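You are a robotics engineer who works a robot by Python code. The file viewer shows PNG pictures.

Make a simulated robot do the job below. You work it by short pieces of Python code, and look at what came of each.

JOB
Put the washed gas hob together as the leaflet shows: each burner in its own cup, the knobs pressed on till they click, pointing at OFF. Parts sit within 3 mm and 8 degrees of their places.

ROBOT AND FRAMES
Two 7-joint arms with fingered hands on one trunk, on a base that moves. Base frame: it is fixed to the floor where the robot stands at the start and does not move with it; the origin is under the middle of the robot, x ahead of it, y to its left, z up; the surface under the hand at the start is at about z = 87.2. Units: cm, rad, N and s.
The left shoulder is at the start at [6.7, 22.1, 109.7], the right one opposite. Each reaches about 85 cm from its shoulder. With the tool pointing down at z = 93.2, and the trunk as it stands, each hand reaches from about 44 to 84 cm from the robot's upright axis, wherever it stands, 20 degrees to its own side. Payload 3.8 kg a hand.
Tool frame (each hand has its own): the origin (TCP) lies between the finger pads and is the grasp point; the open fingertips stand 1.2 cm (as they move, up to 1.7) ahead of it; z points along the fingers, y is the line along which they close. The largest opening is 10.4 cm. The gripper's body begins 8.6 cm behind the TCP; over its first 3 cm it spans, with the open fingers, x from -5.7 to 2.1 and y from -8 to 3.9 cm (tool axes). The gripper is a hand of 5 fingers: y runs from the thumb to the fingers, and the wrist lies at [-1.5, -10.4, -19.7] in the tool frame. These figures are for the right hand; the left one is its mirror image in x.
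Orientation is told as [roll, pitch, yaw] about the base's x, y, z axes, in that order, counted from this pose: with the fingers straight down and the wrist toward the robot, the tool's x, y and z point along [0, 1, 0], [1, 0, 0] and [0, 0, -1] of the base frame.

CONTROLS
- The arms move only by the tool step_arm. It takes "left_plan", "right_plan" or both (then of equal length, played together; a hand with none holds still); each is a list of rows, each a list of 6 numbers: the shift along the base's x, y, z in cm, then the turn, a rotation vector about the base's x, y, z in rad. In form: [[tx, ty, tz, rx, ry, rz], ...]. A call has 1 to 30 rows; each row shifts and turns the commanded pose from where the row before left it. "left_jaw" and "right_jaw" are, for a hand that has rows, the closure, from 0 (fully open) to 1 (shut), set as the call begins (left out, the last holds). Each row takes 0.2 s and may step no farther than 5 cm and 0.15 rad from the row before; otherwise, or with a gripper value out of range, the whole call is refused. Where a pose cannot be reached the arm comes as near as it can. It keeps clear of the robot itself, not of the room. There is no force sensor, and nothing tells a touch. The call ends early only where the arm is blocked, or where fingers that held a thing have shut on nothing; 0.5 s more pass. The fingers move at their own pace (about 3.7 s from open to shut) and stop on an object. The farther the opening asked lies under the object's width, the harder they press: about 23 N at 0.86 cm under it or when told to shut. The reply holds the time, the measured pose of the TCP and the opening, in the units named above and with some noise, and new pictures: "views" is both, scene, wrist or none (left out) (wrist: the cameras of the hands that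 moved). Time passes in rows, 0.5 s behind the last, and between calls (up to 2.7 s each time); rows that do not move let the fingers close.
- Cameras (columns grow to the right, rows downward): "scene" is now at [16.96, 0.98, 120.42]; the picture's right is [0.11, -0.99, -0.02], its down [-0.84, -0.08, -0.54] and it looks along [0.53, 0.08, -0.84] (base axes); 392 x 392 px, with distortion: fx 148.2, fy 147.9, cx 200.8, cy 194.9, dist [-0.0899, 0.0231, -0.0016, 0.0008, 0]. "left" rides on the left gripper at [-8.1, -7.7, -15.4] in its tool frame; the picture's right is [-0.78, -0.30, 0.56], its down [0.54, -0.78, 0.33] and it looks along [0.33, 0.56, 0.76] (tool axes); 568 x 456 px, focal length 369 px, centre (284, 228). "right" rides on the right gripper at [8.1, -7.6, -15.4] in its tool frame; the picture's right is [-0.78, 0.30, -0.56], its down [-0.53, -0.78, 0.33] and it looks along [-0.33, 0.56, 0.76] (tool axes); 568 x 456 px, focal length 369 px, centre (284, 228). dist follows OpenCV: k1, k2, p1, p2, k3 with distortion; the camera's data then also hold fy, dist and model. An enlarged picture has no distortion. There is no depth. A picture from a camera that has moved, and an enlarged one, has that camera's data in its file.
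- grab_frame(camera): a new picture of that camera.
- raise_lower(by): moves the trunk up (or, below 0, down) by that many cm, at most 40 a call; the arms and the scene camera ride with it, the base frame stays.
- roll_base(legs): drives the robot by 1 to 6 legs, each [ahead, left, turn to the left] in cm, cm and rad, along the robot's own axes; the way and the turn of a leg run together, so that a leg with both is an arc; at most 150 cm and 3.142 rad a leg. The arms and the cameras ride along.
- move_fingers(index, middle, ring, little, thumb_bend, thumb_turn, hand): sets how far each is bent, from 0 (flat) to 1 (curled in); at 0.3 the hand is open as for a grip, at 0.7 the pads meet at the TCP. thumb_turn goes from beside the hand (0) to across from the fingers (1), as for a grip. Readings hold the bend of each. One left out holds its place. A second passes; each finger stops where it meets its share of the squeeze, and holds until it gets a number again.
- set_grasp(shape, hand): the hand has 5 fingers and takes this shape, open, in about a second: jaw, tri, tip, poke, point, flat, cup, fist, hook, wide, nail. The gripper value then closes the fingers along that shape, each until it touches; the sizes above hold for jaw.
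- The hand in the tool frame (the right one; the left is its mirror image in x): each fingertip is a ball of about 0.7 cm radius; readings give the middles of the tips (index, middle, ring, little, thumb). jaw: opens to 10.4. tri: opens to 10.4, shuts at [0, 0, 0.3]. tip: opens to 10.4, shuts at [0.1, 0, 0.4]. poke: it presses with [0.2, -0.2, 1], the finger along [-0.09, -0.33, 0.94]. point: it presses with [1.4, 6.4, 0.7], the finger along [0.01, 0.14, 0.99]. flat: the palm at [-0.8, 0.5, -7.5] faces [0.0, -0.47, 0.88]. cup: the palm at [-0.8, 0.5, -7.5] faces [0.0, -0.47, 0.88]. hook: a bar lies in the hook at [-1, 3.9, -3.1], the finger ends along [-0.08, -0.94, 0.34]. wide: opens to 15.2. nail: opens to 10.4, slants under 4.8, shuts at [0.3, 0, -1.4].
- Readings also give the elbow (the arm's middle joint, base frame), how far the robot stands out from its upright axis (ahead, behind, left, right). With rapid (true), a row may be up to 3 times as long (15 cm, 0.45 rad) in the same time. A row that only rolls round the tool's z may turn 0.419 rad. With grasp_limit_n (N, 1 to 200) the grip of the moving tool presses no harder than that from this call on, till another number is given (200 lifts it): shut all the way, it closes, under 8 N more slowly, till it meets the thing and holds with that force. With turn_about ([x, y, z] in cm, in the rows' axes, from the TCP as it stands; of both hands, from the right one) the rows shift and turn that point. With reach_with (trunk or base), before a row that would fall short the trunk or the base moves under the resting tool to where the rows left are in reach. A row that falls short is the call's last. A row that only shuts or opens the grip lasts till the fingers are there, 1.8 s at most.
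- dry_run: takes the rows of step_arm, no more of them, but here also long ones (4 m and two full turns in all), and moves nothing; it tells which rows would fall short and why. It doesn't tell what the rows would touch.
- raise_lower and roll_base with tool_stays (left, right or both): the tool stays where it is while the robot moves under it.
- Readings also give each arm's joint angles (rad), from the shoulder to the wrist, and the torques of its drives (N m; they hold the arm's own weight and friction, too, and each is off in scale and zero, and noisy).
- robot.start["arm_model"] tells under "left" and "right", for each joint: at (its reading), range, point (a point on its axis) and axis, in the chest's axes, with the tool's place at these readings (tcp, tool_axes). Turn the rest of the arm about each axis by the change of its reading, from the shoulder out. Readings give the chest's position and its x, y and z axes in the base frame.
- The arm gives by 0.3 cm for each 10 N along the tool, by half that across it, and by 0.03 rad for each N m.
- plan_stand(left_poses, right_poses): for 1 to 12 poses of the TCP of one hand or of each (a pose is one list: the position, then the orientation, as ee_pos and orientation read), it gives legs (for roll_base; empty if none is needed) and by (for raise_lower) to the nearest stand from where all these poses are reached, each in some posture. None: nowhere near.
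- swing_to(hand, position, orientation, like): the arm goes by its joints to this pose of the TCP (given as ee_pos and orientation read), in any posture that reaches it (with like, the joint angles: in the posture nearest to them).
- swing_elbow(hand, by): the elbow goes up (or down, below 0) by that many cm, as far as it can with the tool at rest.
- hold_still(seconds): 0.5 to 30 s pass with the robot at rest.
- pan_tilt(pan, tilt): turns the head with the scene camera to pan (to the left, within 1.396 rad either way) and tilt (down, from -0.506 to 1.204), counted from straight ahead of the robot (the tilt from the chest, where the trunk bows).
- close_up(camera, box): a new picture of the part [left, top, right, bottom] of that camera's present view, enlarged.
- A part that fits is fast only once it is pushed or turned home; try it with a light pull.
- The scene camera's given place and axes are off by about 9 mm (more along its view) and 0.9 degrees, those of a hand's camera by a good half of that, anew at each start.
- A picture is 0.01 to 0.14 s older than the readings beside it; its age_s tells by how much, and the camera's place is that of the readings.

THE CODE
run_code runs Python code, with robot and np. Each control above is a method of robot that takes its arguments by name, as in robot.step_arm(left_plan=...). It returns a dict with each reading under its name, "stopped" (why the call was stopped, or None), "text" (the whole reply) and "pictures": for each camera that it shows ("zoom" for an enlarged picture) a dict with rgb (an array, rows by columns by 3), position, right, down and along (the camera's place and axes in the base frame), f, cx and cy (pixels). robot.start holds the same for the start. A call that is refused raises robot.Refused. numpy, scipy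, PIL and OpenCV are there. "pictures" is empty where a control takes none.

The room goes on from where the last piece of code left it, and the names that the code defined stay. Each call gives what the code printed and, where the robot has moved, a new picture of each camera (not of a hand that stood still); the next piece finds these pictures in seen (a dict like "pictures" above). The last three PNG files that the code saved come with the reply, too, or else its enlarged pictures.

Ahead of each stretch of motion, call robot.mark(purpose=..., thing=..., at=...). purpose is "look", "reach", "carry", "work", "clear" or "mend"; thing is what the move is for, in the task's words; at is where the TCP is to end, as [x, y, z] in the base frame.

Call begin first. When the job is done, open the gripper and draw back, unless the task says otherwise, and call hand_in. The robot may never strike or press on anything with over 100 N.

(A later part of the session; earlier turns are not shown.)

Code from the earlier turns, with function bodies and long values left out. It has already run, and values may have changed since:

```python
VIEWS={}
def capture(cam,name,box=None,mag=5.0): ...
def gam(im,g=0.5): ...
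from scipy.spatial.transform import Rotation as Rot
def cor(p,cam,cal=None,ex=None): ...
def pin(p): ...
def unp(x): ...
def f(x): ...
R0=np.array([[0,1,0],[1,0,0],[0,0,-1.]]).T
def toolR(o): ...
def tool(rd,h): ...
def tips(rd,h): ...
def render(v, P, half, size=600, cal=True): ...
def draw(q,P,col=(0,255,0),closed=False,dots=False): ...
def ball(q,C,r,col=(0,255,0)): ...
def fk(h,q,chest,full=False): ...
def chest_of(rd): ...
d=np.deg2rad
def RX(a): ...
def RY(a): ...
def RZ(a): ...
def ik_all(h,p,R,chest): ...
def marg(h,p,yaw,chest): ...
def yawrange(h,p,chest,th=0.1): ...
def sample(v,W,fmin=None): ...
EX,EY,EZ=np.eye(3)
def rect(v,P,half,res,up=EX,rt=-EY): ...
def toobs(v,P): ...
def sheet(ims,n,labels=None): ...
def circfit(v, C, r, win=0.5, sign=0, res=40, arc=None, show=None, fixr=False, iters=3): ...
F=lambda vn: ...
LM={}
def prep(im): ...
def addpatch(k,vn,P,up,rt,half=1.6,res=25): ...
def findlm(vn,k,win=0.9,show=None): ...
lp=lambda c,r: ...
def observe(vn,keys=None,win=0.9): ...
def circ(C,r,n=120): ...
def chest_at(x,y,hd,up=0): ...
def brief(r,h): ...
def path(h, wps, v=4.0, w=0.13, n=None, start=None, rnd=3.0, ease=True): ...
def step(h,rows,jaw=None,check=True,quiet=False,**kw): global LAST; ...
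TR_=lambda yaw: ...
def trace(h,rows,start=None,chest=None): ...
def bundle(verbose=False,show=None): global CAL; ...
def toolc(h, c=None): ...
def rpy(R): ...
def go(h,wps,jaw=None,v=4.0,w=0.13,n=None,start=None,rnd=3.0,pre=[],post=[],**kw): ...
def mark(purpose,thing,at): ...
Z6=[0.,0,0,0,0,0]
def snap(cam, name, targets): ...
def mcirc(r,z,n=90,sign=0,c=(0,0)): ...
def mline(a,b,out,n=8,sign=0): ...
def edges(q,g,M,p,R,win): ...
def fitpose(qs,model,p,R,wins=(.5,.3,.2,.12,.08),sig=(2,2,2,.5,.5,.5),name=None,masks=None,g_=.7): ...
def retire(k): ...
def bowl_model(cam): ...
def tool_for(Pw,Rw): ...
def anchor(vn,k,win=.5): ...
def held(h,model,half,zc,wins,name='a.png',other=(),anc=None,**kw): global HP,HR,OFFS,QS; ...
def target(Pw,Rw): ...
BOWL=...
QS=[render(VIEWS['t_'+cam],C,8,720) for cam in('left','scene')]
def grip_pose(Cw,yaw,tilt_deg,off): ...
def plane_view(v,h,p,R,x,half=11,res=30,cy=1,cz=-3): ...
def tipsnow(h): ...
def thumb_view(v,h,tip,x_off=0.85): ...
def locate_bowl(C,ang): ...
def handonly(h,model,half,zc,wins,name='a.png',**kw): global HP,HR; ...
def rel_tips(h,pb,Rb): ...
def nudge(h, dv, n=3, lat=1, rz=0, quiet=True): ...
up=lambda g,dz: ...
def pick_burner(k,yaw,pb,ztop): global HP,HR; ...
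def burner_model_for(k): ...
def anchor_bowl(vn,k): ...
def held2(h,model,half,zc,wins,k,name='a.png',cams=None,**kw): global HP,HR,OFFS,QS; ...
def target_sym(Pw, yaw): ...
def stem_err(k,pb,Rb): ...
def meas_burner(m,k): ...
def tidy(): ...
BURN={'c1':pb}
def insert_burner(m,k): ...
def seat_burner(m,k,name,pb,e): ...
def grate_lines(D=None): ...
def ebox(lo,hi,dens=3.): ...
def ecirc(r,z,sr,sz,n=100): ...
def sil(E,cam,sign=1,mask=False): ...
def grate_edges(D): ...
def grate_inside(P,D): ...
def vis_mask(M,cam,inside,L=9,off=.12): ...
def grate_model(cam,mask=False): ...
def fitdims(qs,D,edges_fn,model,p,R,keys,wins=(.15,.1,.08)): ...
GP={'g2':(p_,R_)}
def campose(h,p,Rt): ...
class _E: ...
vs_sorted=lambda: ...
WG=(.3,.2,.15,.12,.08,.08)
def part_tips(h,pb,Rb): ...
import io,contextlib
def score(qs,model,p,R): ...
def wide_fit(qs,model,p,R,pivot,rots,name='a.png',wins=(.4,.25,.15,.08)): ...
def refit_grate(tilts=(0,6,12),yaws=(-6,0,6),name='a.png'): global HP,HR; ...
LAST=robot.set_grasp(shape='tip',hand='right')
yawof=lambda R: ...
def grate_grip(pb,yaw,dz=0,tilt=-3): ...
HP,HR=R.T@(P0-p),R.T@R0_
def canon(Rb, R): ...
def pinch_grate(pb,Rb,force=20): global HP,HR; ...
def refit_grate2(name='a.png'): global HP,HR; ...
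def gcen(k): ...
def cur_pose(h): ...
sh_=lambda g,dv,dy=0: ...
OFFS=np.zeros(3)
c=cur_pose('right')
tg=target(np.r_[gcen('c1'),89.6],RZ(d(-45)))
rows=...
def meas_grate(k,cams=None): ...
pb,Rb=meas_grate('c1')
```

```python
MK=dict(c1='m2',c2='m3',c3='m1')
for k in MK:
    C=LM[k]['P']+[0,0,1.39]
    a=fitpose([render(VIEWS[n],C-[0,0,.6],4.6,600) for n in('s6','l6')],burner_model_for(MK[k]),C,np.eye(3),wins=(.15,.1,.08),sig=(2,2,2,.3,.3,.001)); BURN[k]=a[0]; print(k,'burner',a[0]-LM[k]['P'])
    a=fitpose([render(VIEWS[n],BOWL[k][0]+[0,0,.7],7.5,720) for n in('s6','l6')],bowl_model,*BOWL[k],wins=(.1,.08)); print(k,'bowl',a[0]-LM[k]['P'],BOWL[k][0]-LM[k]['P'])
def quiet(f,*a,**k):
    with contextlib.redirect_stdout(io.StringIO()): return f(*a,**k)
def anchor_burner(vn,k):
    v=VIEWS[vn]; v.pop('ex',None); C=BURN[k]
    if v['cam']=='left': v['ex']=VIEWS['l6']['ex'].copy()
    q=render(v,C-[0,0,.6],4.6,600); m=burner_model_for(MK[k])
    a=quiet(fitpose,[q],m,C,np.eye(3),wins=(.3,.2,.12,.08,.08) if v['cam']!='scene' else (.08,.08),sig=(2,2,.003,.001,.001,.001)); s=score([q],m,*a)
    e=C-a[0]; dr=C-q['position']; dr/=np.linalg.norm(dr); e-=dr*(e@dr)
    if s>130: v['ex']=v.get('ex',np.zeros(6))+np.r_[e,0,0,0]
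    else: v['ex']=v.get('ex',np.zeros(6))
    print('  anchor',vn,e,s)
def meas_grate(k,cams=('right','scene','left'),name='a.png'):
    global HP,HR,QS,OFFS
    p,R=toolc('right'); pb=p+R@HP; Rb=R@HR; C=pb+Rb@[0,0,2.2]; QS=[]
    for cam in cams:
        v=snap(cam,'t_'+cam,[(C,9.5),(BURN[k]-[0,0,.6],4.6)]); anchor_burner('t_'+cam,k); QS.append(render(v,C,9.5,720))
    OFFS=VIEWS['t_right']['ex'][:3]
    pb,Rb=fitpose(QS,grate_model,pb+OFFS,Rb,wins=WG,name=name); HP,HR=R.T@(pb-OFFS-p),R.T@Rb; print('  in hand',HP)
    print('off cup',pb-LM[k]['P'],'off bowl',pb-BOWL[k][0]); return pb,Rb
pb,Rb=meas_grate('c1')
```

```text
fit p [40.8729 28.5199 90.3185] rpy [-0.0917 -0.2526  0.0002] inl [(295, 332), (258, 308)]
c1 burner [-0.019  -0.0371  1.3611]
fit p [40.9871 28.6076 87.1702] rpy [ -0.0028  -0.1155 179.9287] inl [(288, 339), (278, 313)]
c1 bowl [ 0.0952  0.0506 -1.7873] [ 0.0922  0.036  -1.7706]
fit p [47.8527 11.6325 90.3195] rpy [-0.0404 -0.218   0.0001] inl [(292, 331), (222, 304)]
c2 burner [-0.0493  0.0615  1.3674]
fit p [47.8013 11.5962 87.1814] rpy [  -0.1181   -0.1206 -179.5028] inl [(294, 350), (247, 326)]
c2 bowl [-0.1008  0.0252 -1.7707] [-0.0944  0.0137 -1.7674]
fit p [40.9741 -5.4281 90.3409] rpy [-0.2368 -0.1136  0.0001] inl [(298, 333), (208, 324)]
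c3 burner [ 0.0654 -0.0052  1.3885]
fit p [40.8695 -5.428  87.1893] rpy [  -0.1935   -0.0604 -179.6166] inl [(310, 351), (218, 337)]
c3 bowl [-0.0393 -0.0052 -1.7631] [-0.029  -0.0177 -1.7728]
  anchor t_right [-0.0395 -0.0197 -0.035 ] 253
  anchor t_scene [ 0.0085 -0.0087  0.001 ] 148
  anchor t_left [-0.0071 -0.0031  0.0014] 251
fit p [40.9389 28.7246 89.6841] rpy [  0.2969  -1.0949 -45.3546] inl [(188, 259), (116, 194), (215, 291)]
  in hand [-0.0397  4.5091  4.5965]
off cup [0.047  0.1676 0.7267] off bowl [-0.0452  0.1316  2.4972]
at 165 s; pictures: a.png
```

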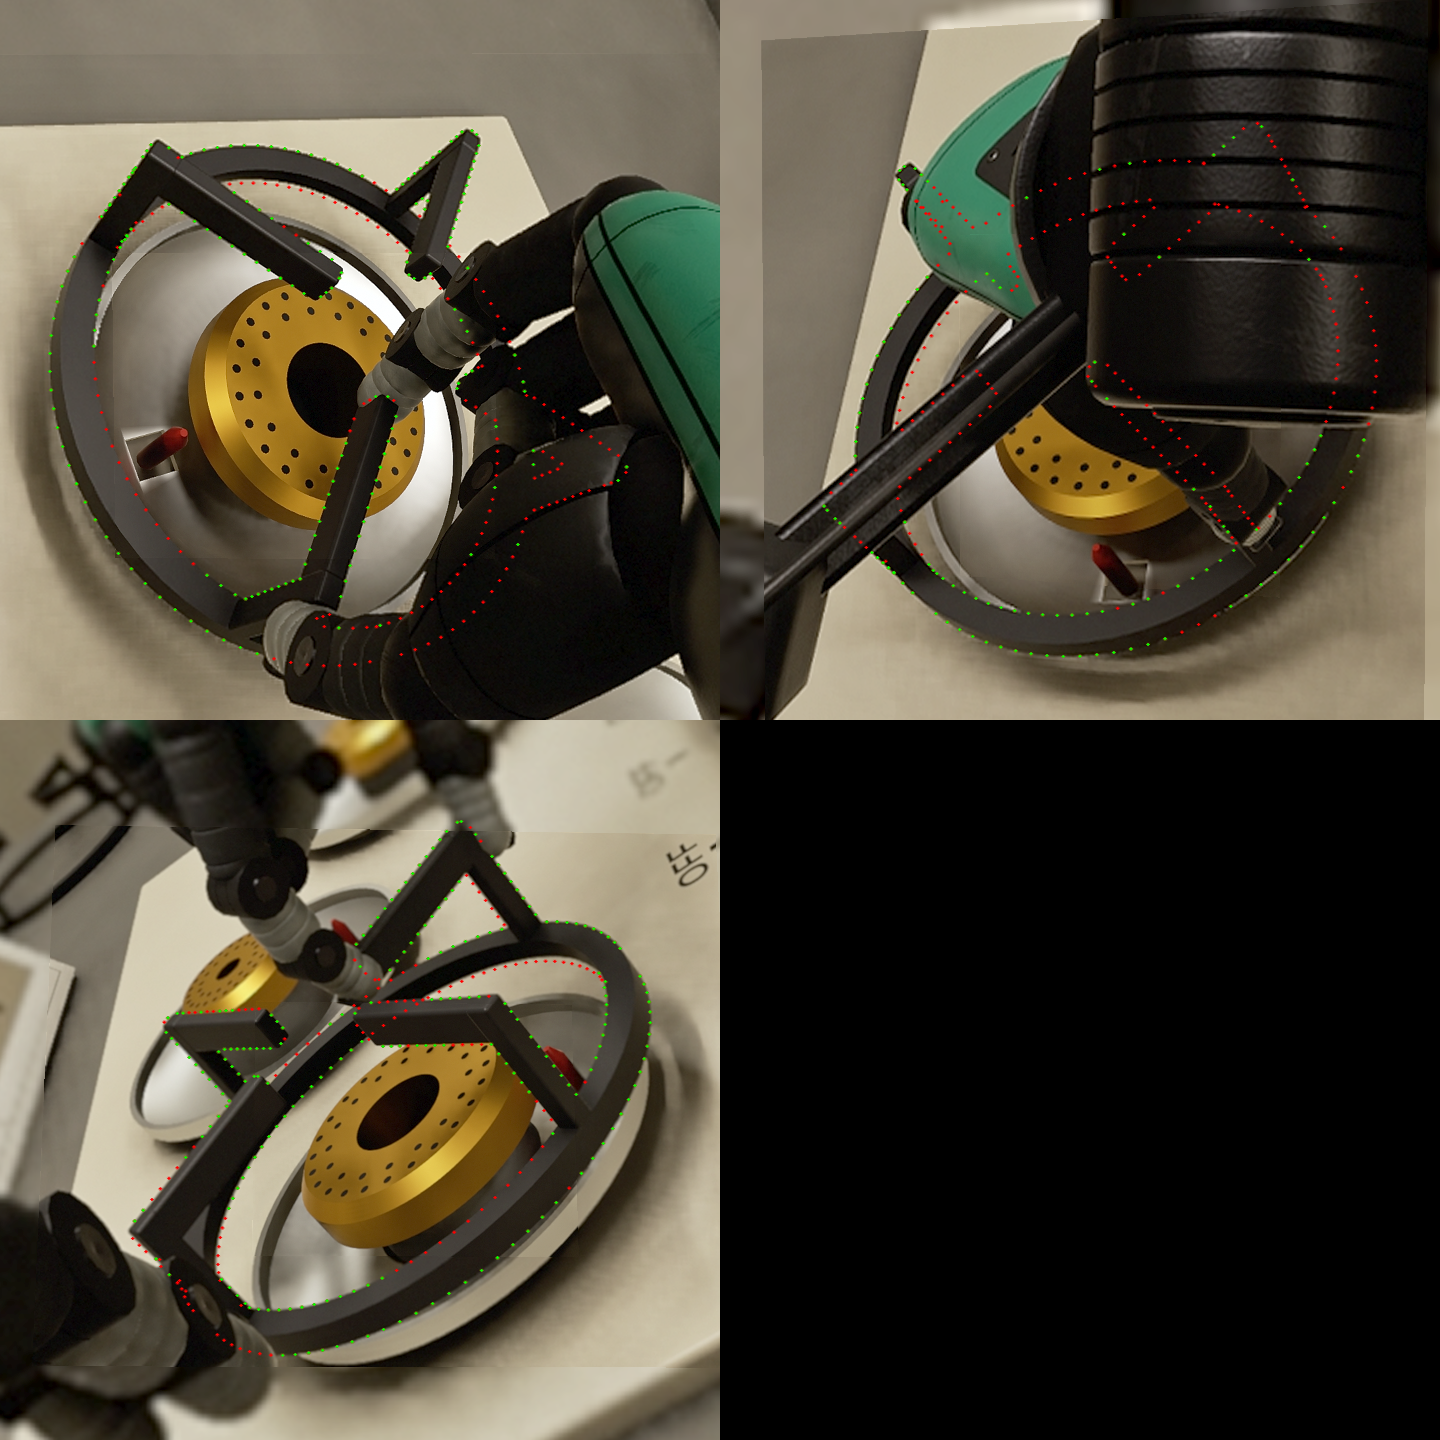

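```python
def grate_edges(D):
    E=[ecirc(D['ro'],D['h'],1,1),ecirc(D['ro'],0,1,-1),ecirc(D['ri'],D['h'],-1,1)]
    B=np.vstack([ebox([D['r0'],-D['t'],D['H']-D['hb']],[D['r1'],D['t'],D['H']],(14,2,3)),ebox([D['ru'],-D['t'],D['h']],[D['r1'],D['t'],D['H']-D['hb']],(0,0,8))])
    for a in range(4): E.append((B.reshape(-1,4,3)@RZ(a*np.pi/2).T).reshape(-1,12))
    return np.vstack(E)
def lower_grate(k,pb):
    e=gcen(k)-pb[:2]; nudge('right',[e[0]*.75,e[1]*.75,88.8-pb[2]],2,1)
    pb,Rb=meas_grate(k); e=gcen(k)-pb[:2]
    if np.hypot(*e)<.3:
        nudge('right',[e[0],e[1],87.22-pb[2]],6,1); pb,Rb=meas_grate(k)
    return pb,Rb
pb,Rb=lower_grate('c1',pb)
```

```text
anchor t_right [-0.0533  0.0478 -0.0339] 243
  anchor t_scene [ 0.0038 -0.0196 -0.0071] 150
  anchor t_left [-0.0083  0.0005 -0.0062] 230
fit p [41.0444 28.5599 88.7827] rpy [  0.2471  -0.9003 -45.3088] inl [(122, 211), (112, 167), (201, 229)]
  in hand [-0.0346  4.4573  4.5684]
off cup [ 0.1525  0.0029 -0.1747] off bowl [ 0.0603 -0.0331  1.5958]
  anchor t_right [-0.1027 -0.0514 -0.1029] 230
  anchor t_scene [ 0.0132 -0.032  -0.0073] 136
  anchor t_left [ 0.0027  0.0037 -0.0054] 217
fit p [40.8891 28.5572 87.2551] rpy [  0.1029  -0.6288 -45.3509] inl [(121, 193), (111, 158), (188, 231)]
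  in hand [0.0122 4.4332 4.5544]
off cup [-0.0028  0.0002 -1.7024] off bowl [-0.095  -0.0358  0.0682]
at 167 s; pictures: scene, right, a.png
```

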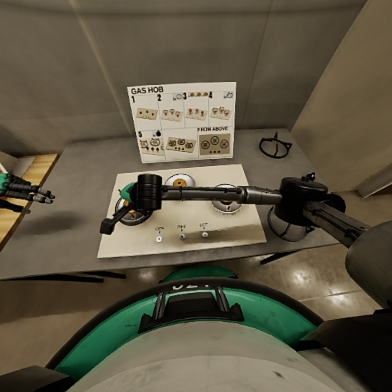

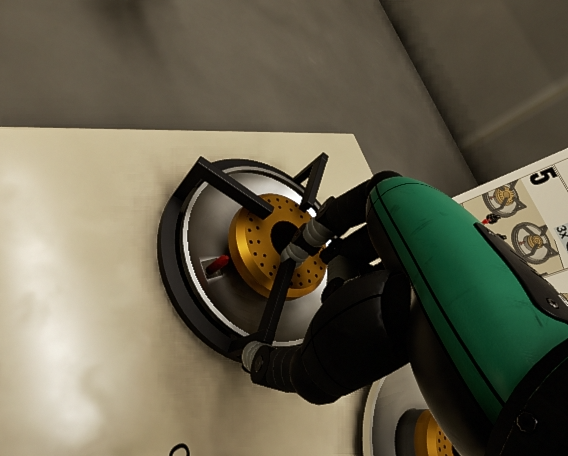

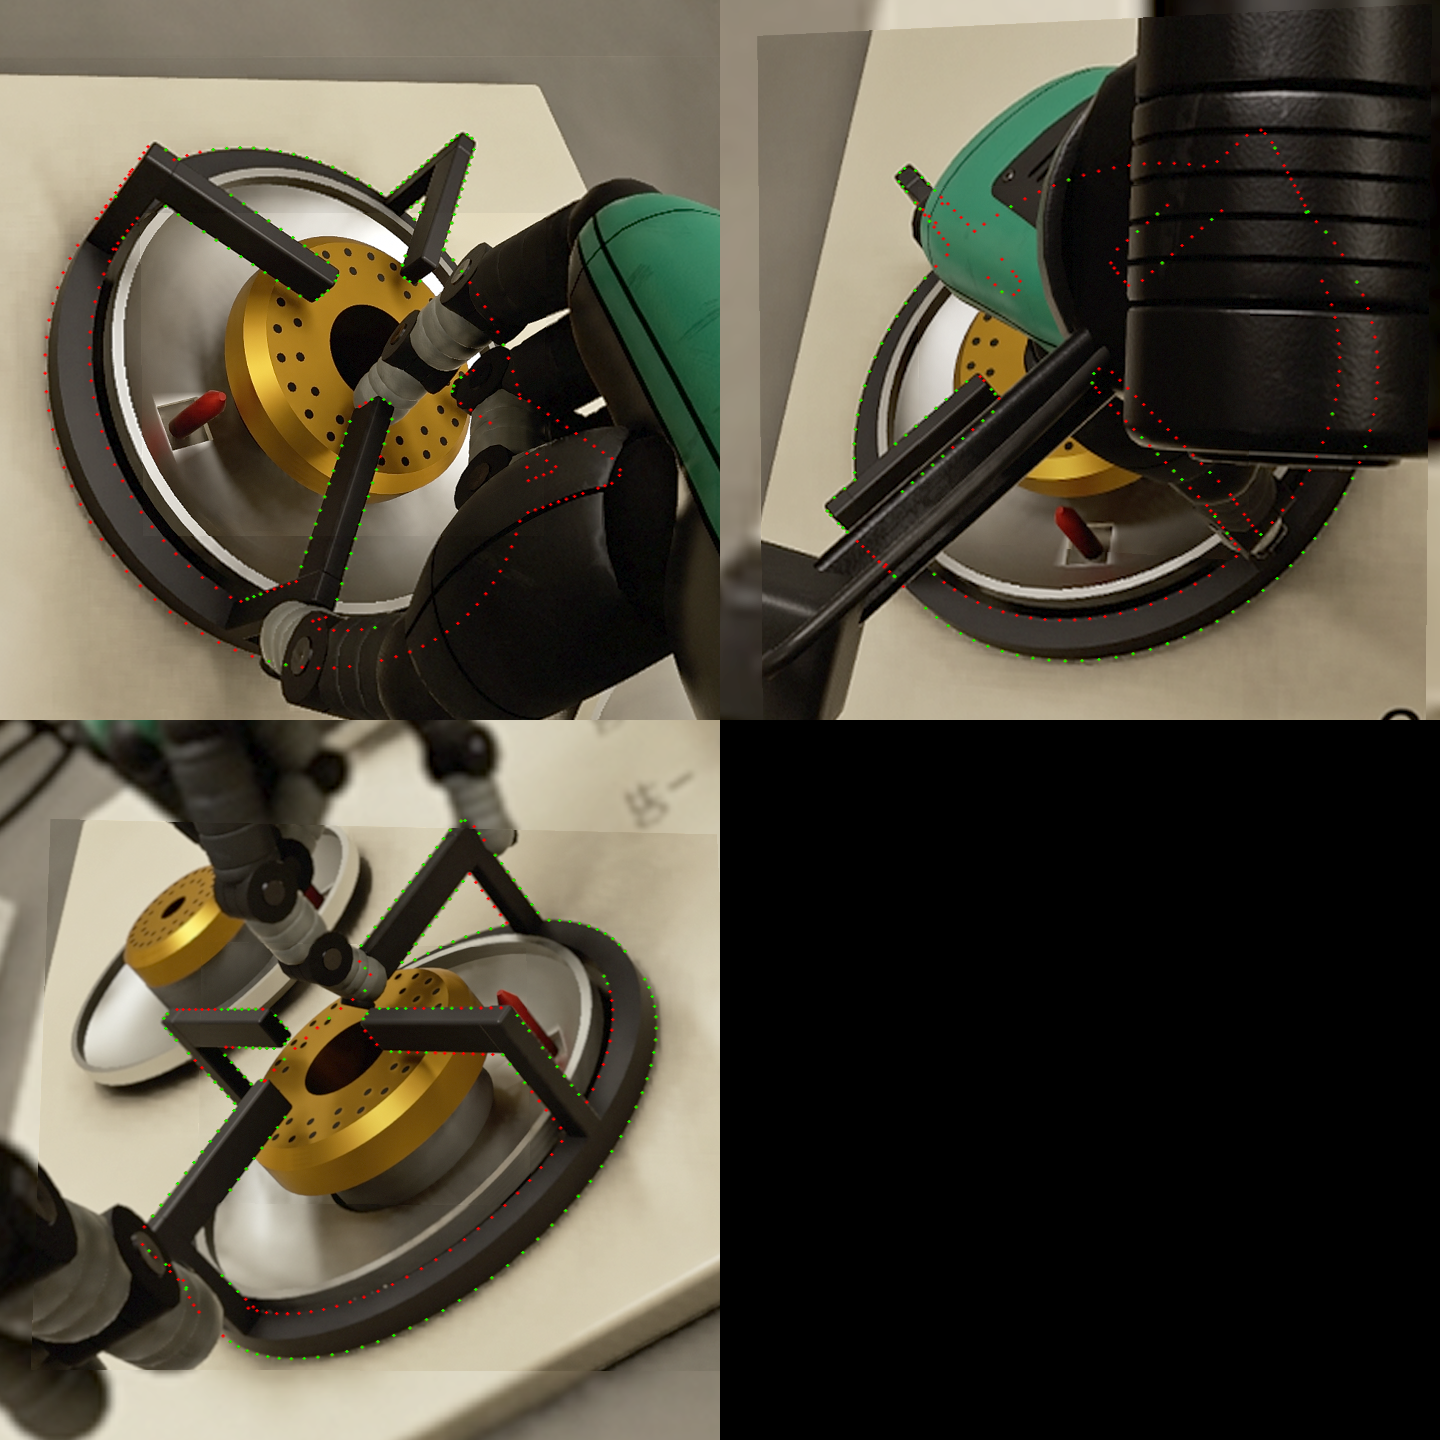

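```python
JG=1-6.3/10.4
def release_grate(k,name):
    mark('clear',name,toolc('right')[0]+[0,0,4])
    step('right',[[0,0,-.08,0,0,0],Z6,Z6,Z6,Z6],jaw=JG,quiet=True); print(LAST['right_finger_gap'])
    a=meas_grate(k,name='c.png'); GRATE[k]=a; return a
GRATE={}
pb,Rb=release_grate('c1','pan support on the left burner')
assert np.hypot(*(pb-LM['c1']['P'])[:2])<.22 and pb[2]<87.3
def approach_grate(gk,yaw,via,name):
    global HP,HR
    c=cur_pose('right'); g=grate_grip(GP[gk][0],yaw)
    rows=path('right',[sh_(c,[0,0,3])]+[(v[0],v[1],g[2]*.5+c[2]*.5) for v in via]+[up(g,4.8),up(g,2.3)],v=4.2,w=.135,rnd=2,start=toolc('right')); print(len(rows),np.abs(rows).max(0)); trace('right',rows)
    mark('reach',name,g[0]); step('right',rows)
    p,R=toolc('right'); HP,HR=R.T@(GP[gk][0]-p),R.T@canon(GP[gk][1],R)
    pb,Rb=handonly('right',grate_model,9.5,2.2,(.4,)+WG,sig=(2,2,2,.1,.1,.1)); part_tips('right',pb,Rb); print(pb-GP[gk][0]); return pb,Rb
pb,Rb=approach_grate('g3',-21.2,[([39,20,96],42),([48,-14,96],10)],'far pan support')
```

```text
6.49
  anchor t_right [-0.1005 -0.0509 -0.1009] 228
  anchor t_scene [ 0.0067 -0.0137 -0.0025] 137
  anchor t_left [0.0014 0.0001 0.0007] 212
fit p [40.8459 28.5563 87.1464] rpy [  0.0405  -0.0236 -45.0016] inl [(122, 198), (99, 161), (195, 239)]
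  in hand [0.0531 4.3894 4.6427]
off cup [-0.0461 -0.0007 -1.8111] off bowl [-0.1382 -0.0367 -0.0405]
19 [2.5503 3.9135 1.8553 0.0189 0.0018 0.085 ]
0.62@84 0.56@56 0.48@48 0.41@40 0.35@36 0.31@28 0.28@24 0.27@20 0.27@16 0.29@16 0.32@12 0.39@16 0.50@16 0.61@32 0.74@48 0.88@59 1.04@80 0.98@68 0.94@56
t 173.3 stopped None | base [1.61, 7.94, 0.003] chest [0.44, 7.92, 124.95]
right [64.31, -34.38, 92.52] [ -0.06  -2.69 -21.03] gap 6.49 tip [0.45, 0.93, 0.95, 0.96, 0.45, 1.0]
  tips [[-0.01, 3.73, 0.37], [-0.89, -0.35, -4.72], [-2.34, -0.63, -5.49], [-3.69, -0.84, -6.17], [0.07, -3.91, 0.29]]
  q [0.998, 0.953, -1.012, 1.271, 0.773, -0.949, 0.763] tq [14.16, 4.29, 10.63, 4.45, -0.53, 0.56, 0.05] elbow [20.83, -36.29, 114.95]
["right joints allow a turn about the tool's z of: [1.396, -1.222]"]
fit p [ 68.7629 -35.9524  85.8209] rpy [  -0.0035    0.0121 -111.2447] inl [(230, 237)]
  in hand [0.2492 4.4703 6.7048]
  tips in part: [[0.25, -1.04, 6.29], [1.14, -5.35, 11.19], [0.2, -8.67, 6.01]]
[-0.0471 -0.1153 -0.1752]
at 173 s; pictures: scene, right, c.png, a.png
```

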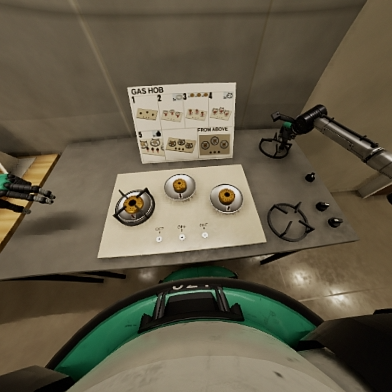

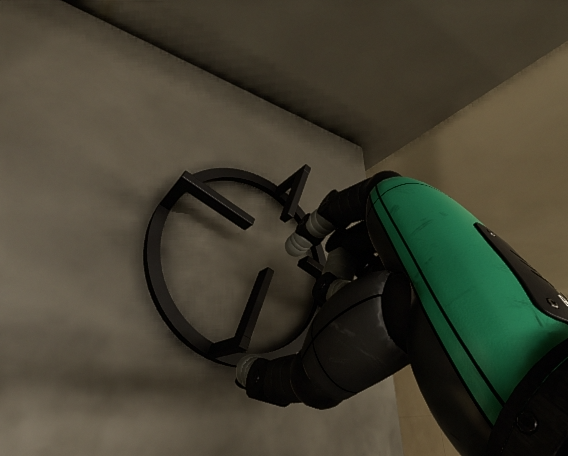

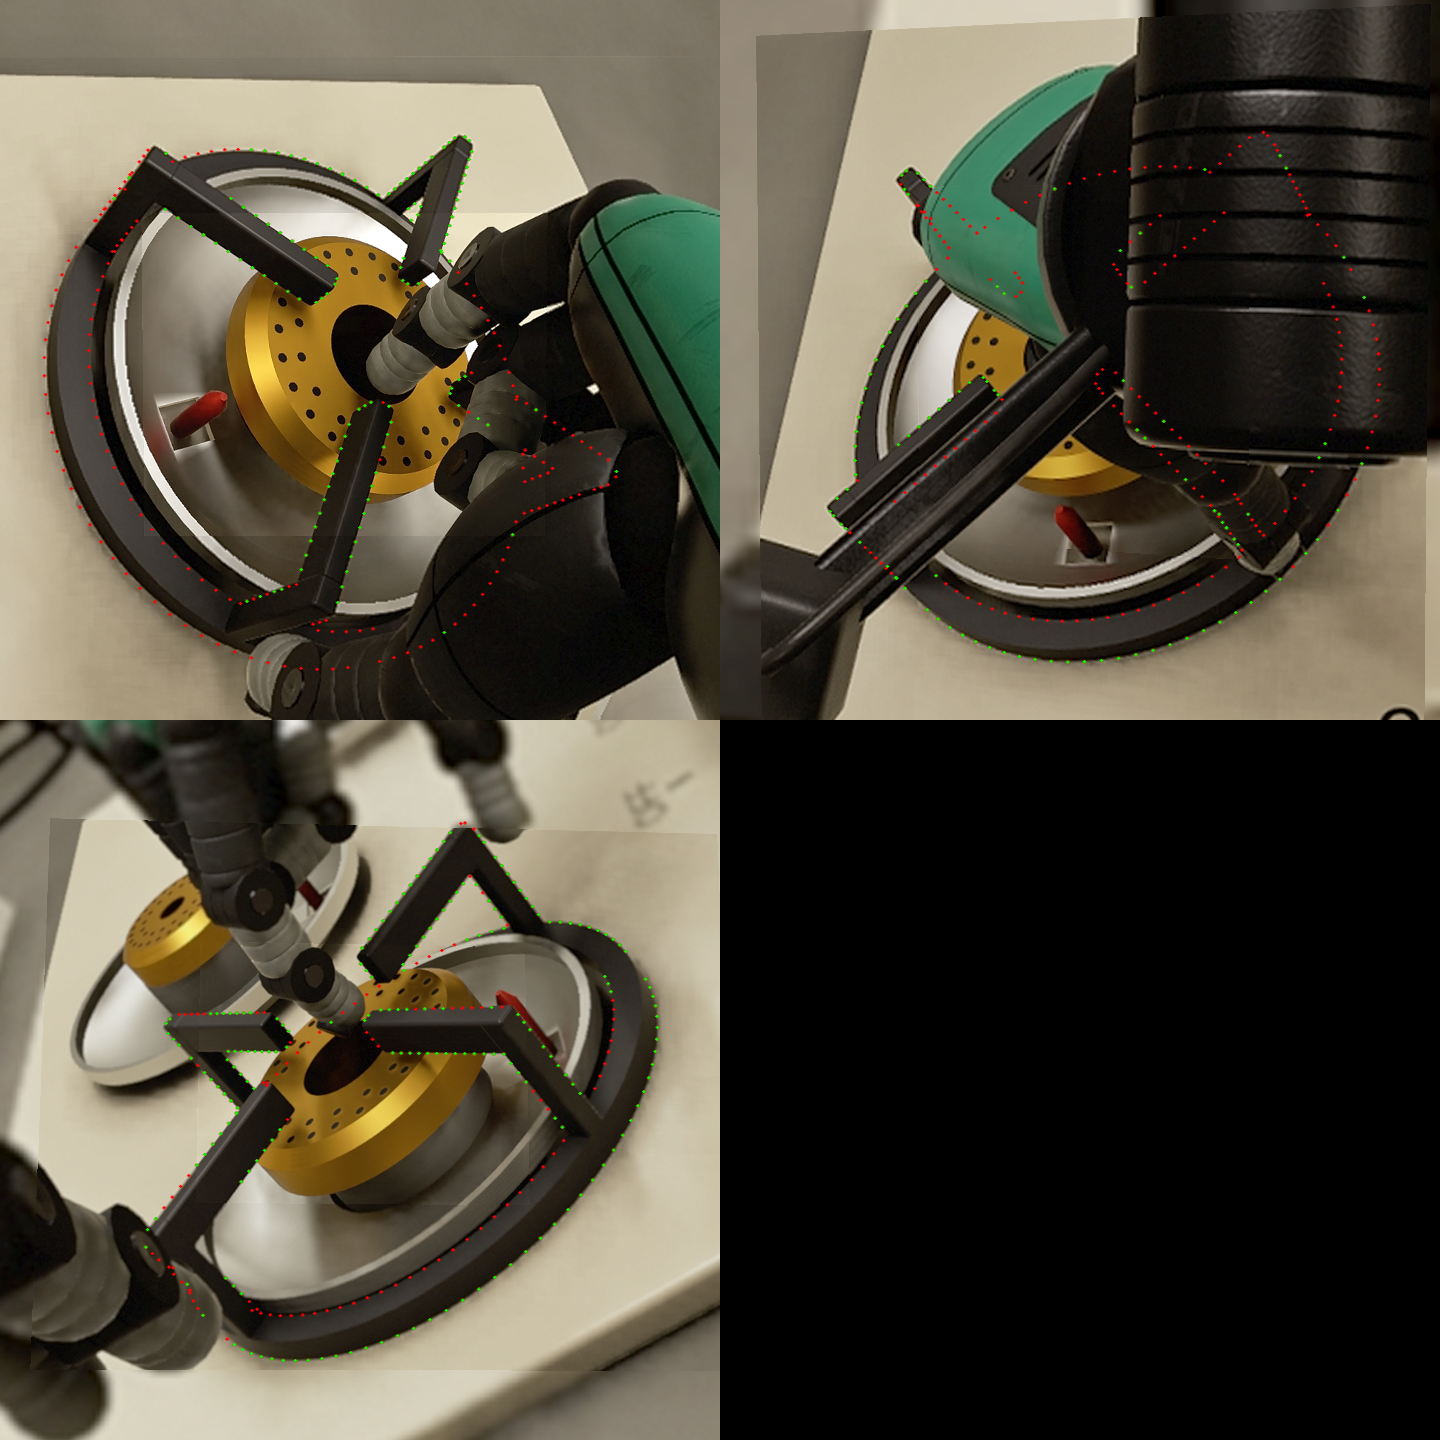

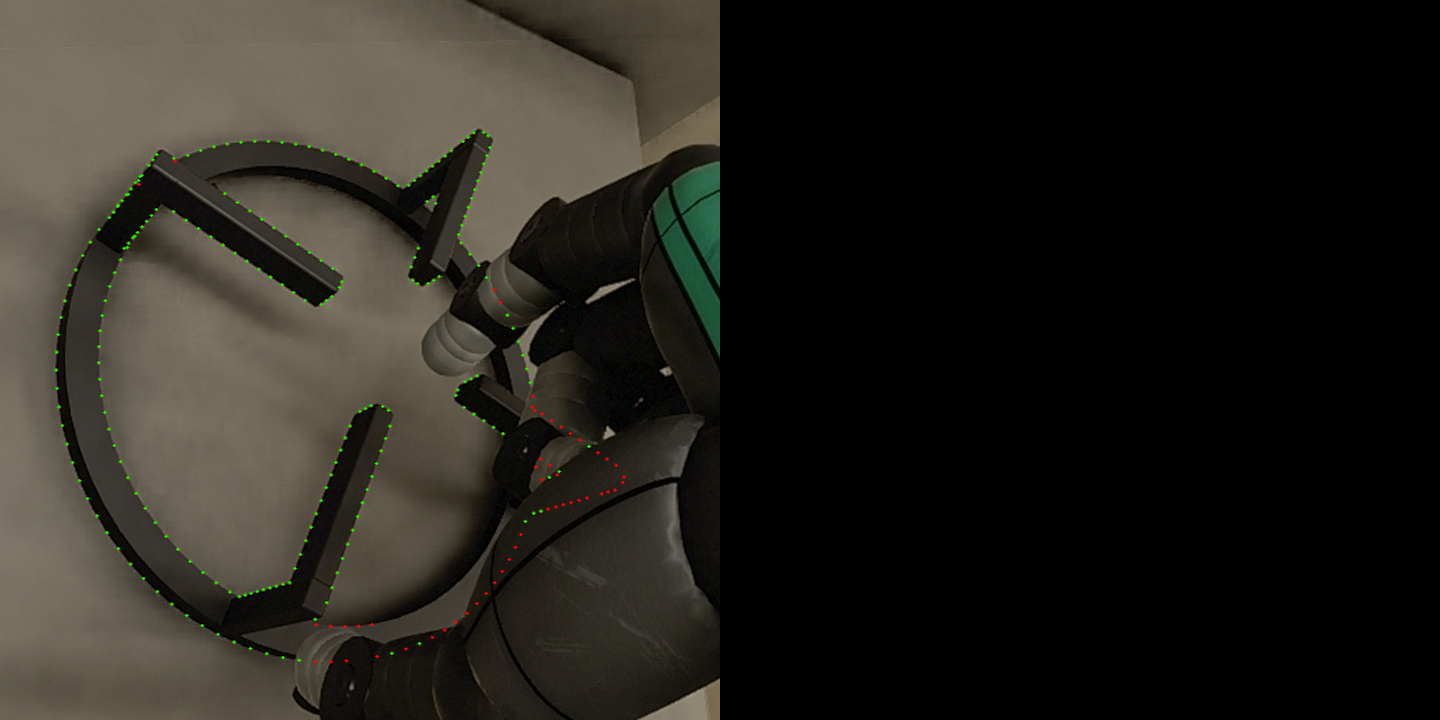

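```python
pb,Rb=pinch_grate(pb,Rb)
```

```text
toolc [ 64.2328 -34.0215  90.3211] [ -0.186   -2.8176 -21.3955] err [-0.0758  0.2314  0.068 ]
fit p [ 68.8157 -35.9928  85.7814] rpy [  -0.0712   -0.1047 -111.1984] inl [(216, 237)]
  in hand [-0.1481  4.757   4.7798]
  tips in part: [[-0.15, -1.25, 4.35], [0.71, -5.58, 9.23], [-0.26, -8.88, 4.05]]
[ 0.1729 -0.2845 -0.2496]
t 176.7 stopped None | base [1.61, 7.94, 0.003] chest [0.45, 7.93, 124.95]
right [64.57, -34.16, 90.34] [ -0.06  -2.92 -21.37] gap 4.25 tip [0.54, 0.98, 0.99, 1.0, 0.55, 1.0]
  tips [[-0.07, 2.77, 0.41], [-0.94, -0.45, -5.48], [-2.52, -0.6, -6.07], [-3.59, -0.81, -6.71], [0.01, -3.27, 0.31]]
  q [0.969, 0.927, -1.021, 1.239, 0.735, -0.909, 0.791] tq [15.34, 4.14, 11.35, 4.35, -0.51, 0.63, 0.05] elbow [21.06, -35.82, 114.24]
["right joints allow a turn about the tool's z of: [1.396, -1.222]"]
fit p [ 68.9051 -35.9092  85.8602] rpy [   0.2122    0.1782 -111.172 ] inl [(206, 233)]
  in hand [0.0127 4.4907 4.6091]
  tips in part: [[0.06, -1.93, 4.11], [0.9, -5.44, 9.83], [-0.03, -7.97, 3.9]]
at 177 s; pictures: scene, right, a.png
```

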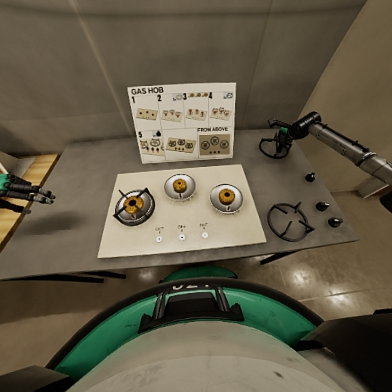

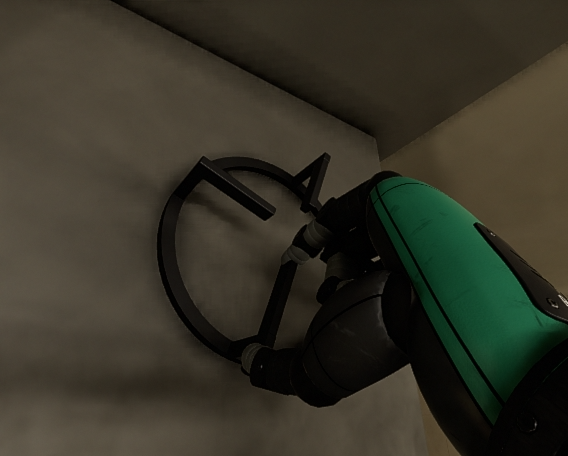

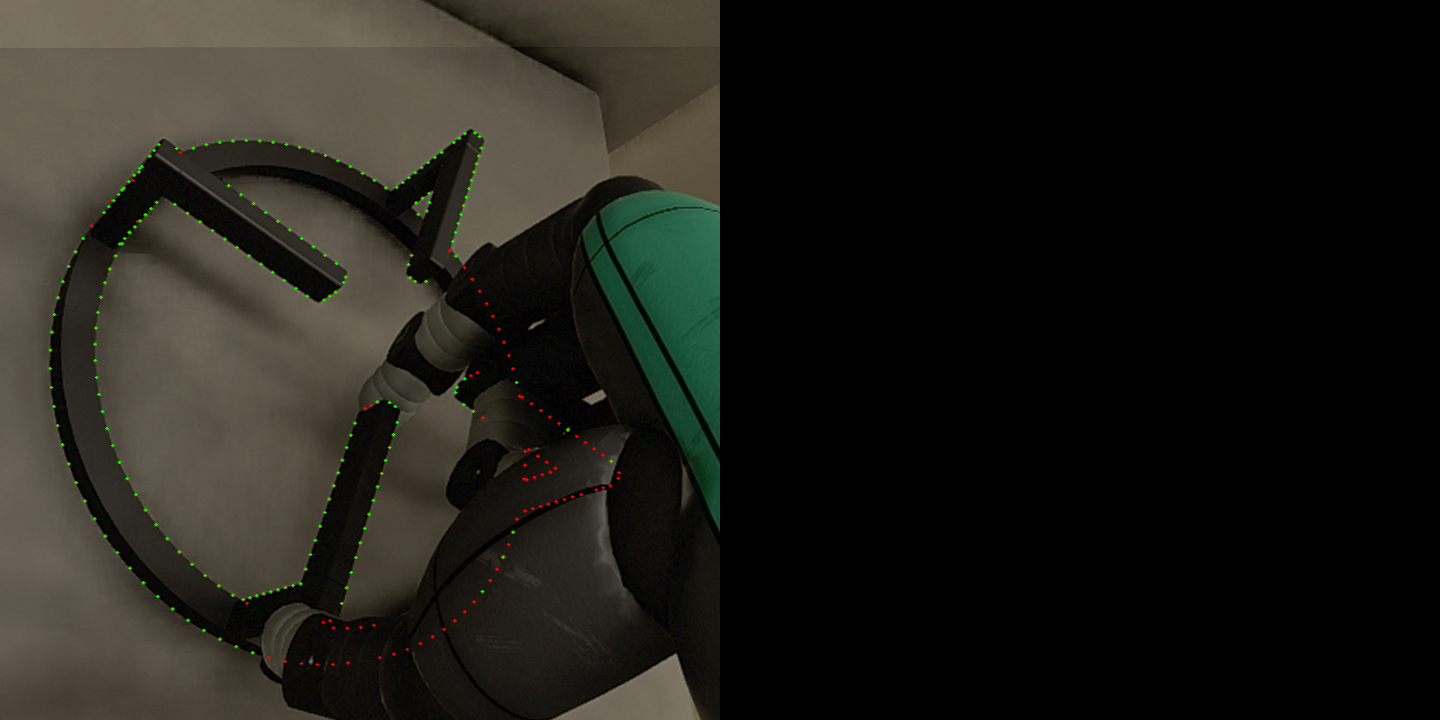

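```python
def carry_grate(k,psi,via,name):
    global OFFS
    mark('carry',name,grate_grip(np.r_[LM[k]['P'][:2],87.2],psi)[0])
    step('right',[[0,0,.3,0,0,0],[0,0,.6,0,0,0],[0,0,.6,0,0,0]],quiet=True)
    pb,Rb=refit_grate2('b.png'); assert Rb[2,2]>np.cos(d(4)) and pb[2]>86.8
    OFFS=np.zeros(3); c=cur_pose('right'); tg=target(np.r_[gcen(k),89.6],RZ(d(psi-90)))
    rows=path('right',[sh_(c,[0,0,3.3])]+[target(v[0],RZ(d(v[1]-90))) for v in via]+[sh_(tg,[0,0,1.8]),tg],v=2.8,w=.1,rnd=1.5,start=toolc('right')); print(len(rows)); trace('right',rows)
    step('right',rows); pb,Rb=meas_grate(k)
    assert np.hypot(*(gcen(k)-pb[:2]))<.7 and abs(yawof(Rb)-psi+90)<2 and Rb[2,2]>np.cos(d(2.5))
    return lower_grate(k,pb)
pb,Rb=carry_grate('c2',45,[([66,-33.5,92.4],-16),([54,-21,92.8],5),([48.4,9,92.8],42)],'pan support to the rear burner')
```

```text
fit p [ 68.5744 -36.0973  87.3603] rpy [  -0.4624   -2.5317 -112.0653] inl [(201, 231)]
in hand [-0.2077  4.4371  4.6604]
  tips in part: [[0.05, -1.93, 4.14], [1.16, -5.39, 10.28], [0.02, -7.97, 3.86]]
lowest ring point 87.02799811854206
22
0.93@56 0.99@68 1.04@76 0.92@59 0.82@52 0.72@40 0.62@28 0.54@20 0.45@12 0.40@8 0.38@12 0.36@12 0.35@12 0.34@16 0.34@16 0.35@20 0.36@20 0.38@24 0.40@28 0.43@32 0.47@32 0.48@36
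t 182.8 stopped None | base [1.61, 7.94, 0.003] chest [0.59, 8.0, 124.9]
right [44.52, 8.05, 94.08] [ 2.46 -3.44 45.44] gap 4.25 tip [0.53, 1.0, 1.0, 1.0, 0.55, 1.0]
  tips [[0.1, 2.81, 0.34], [-0.94, -0.15, -5.87], [-2.57, -0.4, -6.53], [-3.76, -0.46, -7.09], [0.08, -3.27, 0.36]]
  q [0.953, 0.726, -1.218, 2.042, 0.813, -1.019, 0.485] tq [13.0, 0.56, 12.63, 6.58, -0.34, 1.01, 0.07] elbow [23.73, -31.5, 111.27]
["right joints allow a turn about the tool's z of: [1.396, -3.316]"]
  anchor t_right [0.0241 0.1025 0.0417] 267
  anchor t_scene [ 0.0071 -0.0151  0.0039] 239
  anchor t_left [ 0.0144  0.0088 -0.0101] 262
fit p [47.5364 11.5646 89.642 ] rpy [ -0.5509   1.3364 -44.4526] inl [(150, 226), (198, 233), (260, 282)]
  in hand [0.0971 4.3741 4.6137]
off cup [-0.3656 -0.0064  0.6899] off bowl [-0.2712 -0.0201  2.4573]
  anchor t_right [-0.042   0.0198 -0.0279] 261
  anchor t_scene [ 0.0032 -0.0053  0.0019] 237
  anchor t_left [ 0.0068  0.0081 -0.0155] 286
fit p [47.9645 11.5493 88.7482] rpy [ -0.5599   0.7563 -44.566 ] inl [(134, 212), (194, 228), (248, 267)]
  in hand [0.0542 4.3628 4.63  ]
off cup [ 0.0625 -0.0217 -0.204 ] off bowl [ 0.1569 -0.0354  1.5635]
  anchor t_right [-0.0183  0.0845  0.0056] 206
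  anchor t_scene [ 0.0013 -0.011  -0.0002] 221
  anchor t_left [-0.0071 -0.0008 -0.0049] 236
fit p [47.8881 11.6132 87.2373] rpy [ -0.5316   0.3959 -44.5337] inl [(159, 202), (170, 201), (196, 259)]
  in hand [0.0111 4.393  4.6881]
off cup [-0.014   0.0421 -1.7149] off bowl [0.0804 0.0285 0.0526]
at 185 s; pictures: scene, right, b.png, a.png
```

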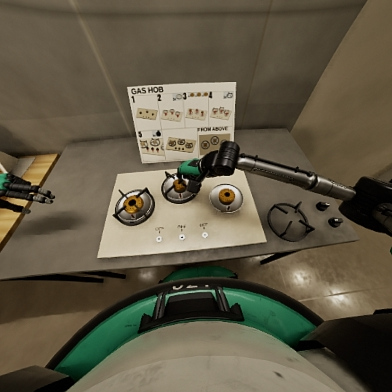

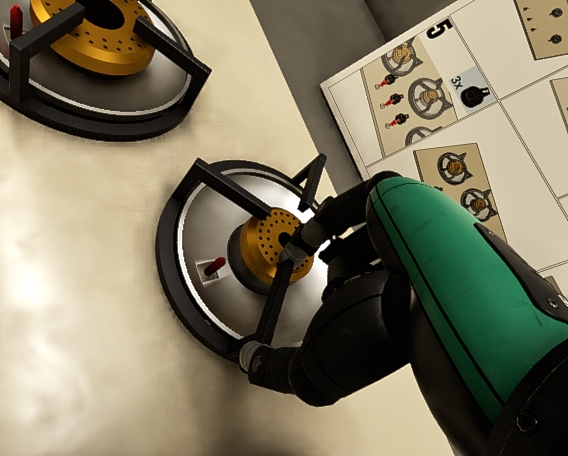

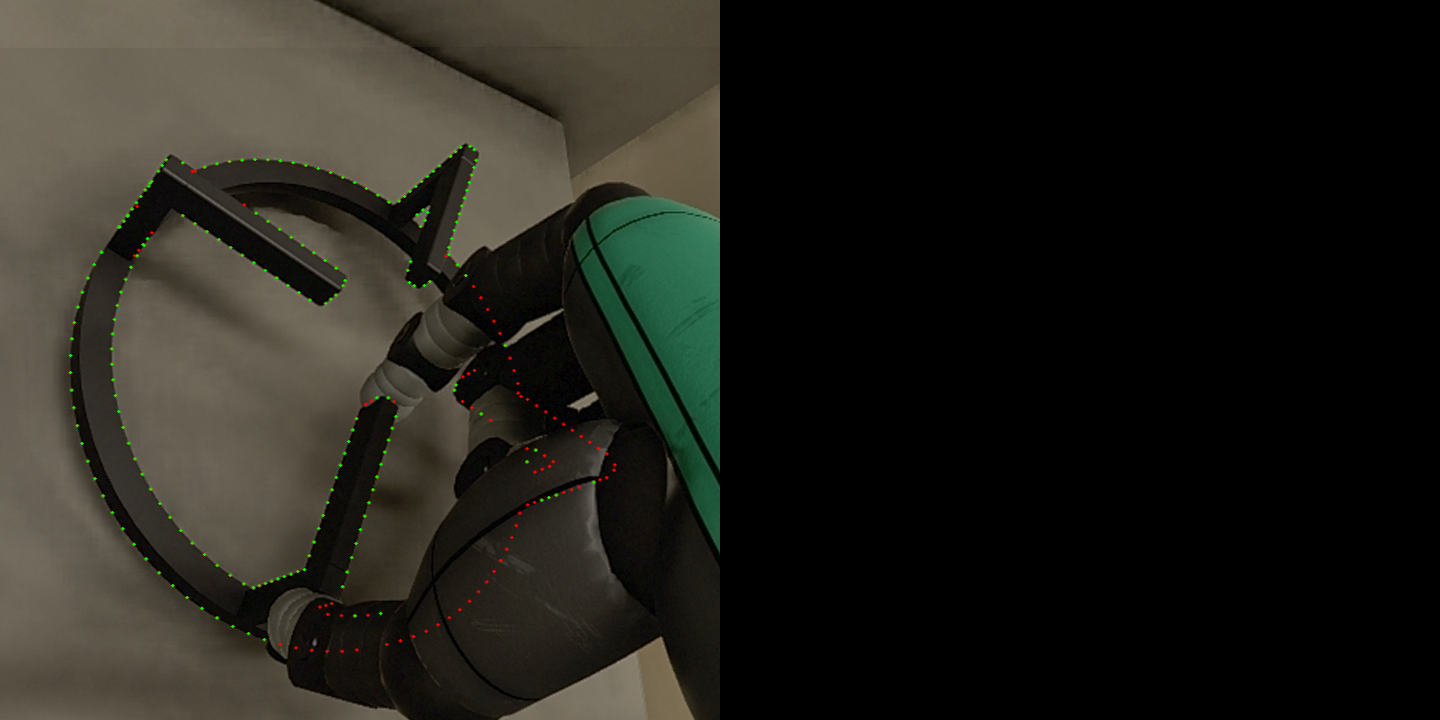

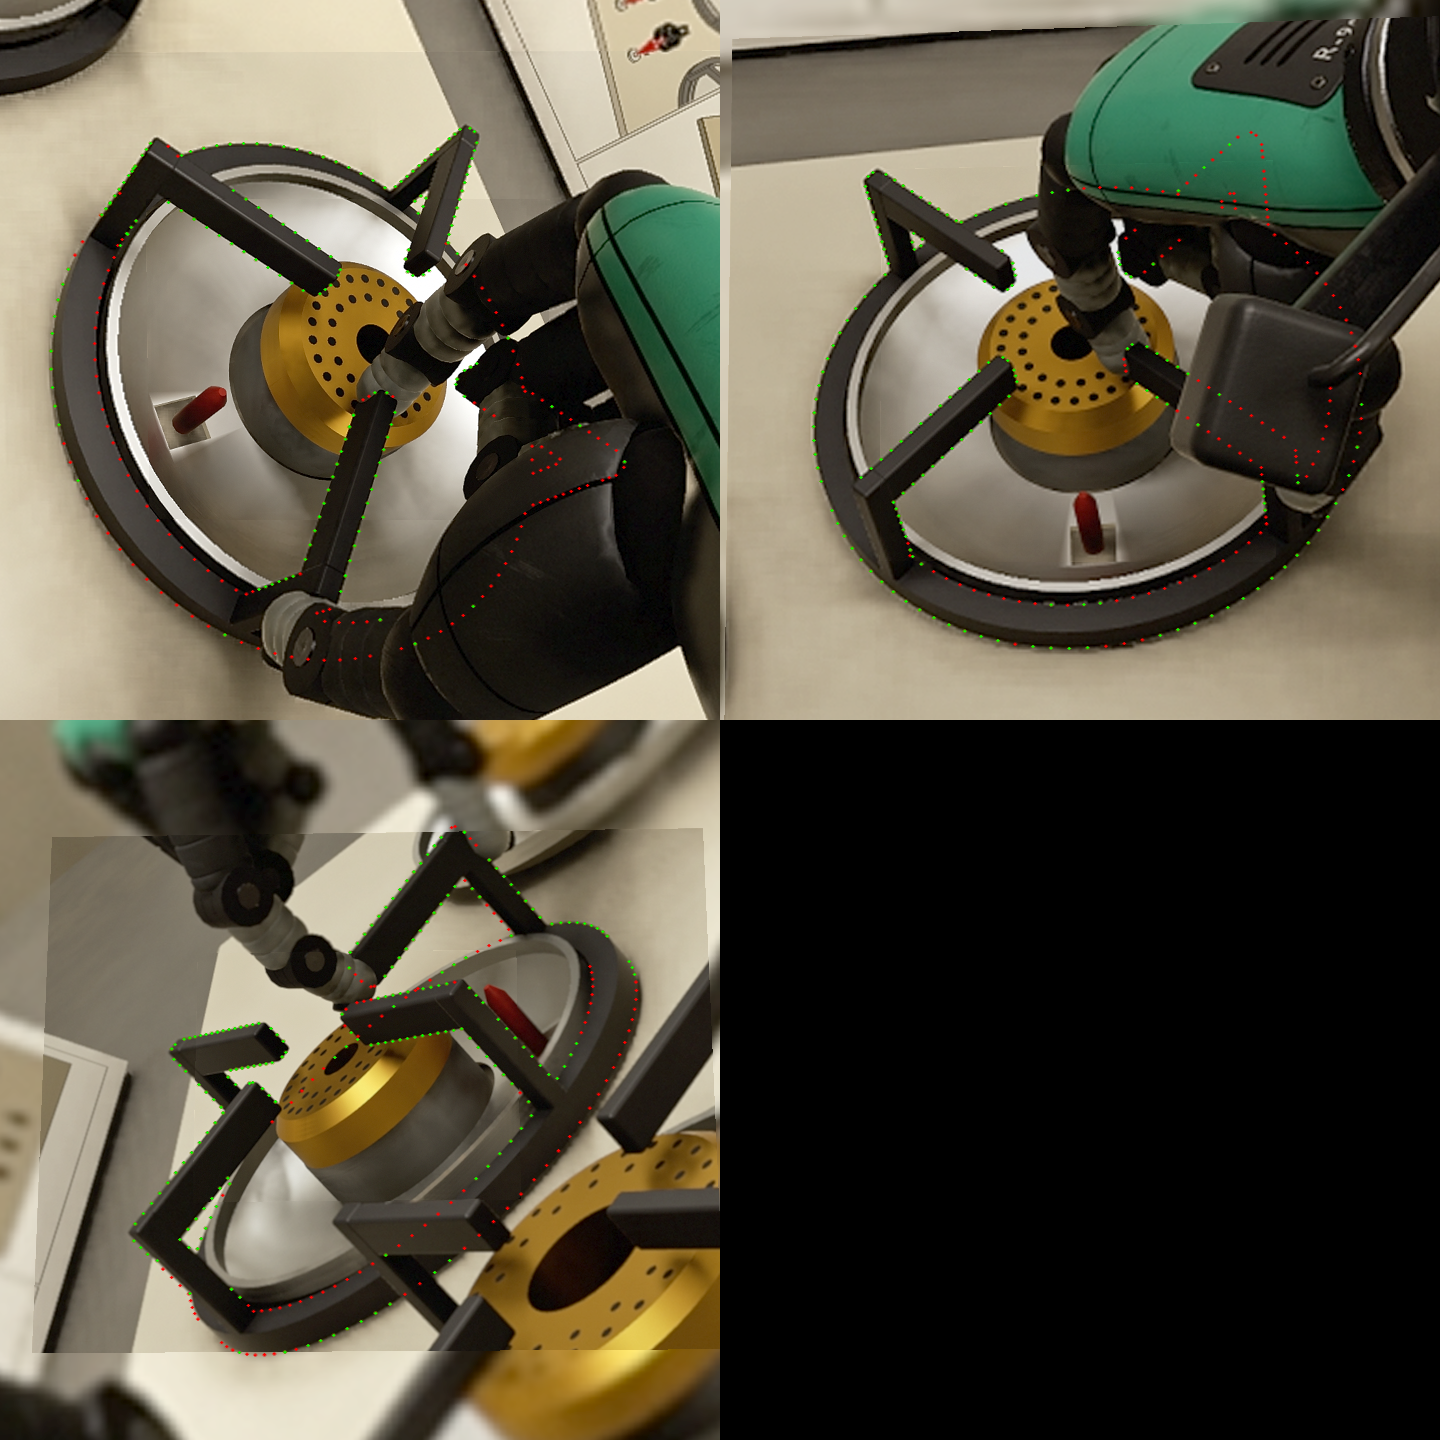

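```python
pb,Rb=release_grate('c2','pan support on the rear burner')
print(pb, np.degrees(yawof(Rb)) if abs(yawof(Rb))<7 else yawof(Rb))
print(toolc('right'))
```

```text
6.53
  anchor t_right [0.0135 0.018  0.0162] 211
  anchor t_scene [-0.0025 -0.0208 -0.0041] 218
  anchor t_left [-0.0008  0.0035 -0.0106] 235
fit p [47.9867 11.592  87.1511] rpy [ -0.0223   0.0101 -45.1102] inl [(143, 212), (165, 187), (238, 274)]
  in hand [-0.1255  4.3811  4.6088]
off cup [ 0.0847  0.021  -1.8011] off bowl [ 0.179   0.0073 -0.0336]
[47.9867 11.592  87.1511] -45.11021548533311
(array([44.7343,  8.1914, 91.4381]), array([[-0.7128,  0.7012,  0.0168],
       [ 0.7001,  0.7098,  0.0783],
       [ 0.043 ,  0.0676, -0.9968]]))
at 187 s; pictures: scene, right, c.png
```

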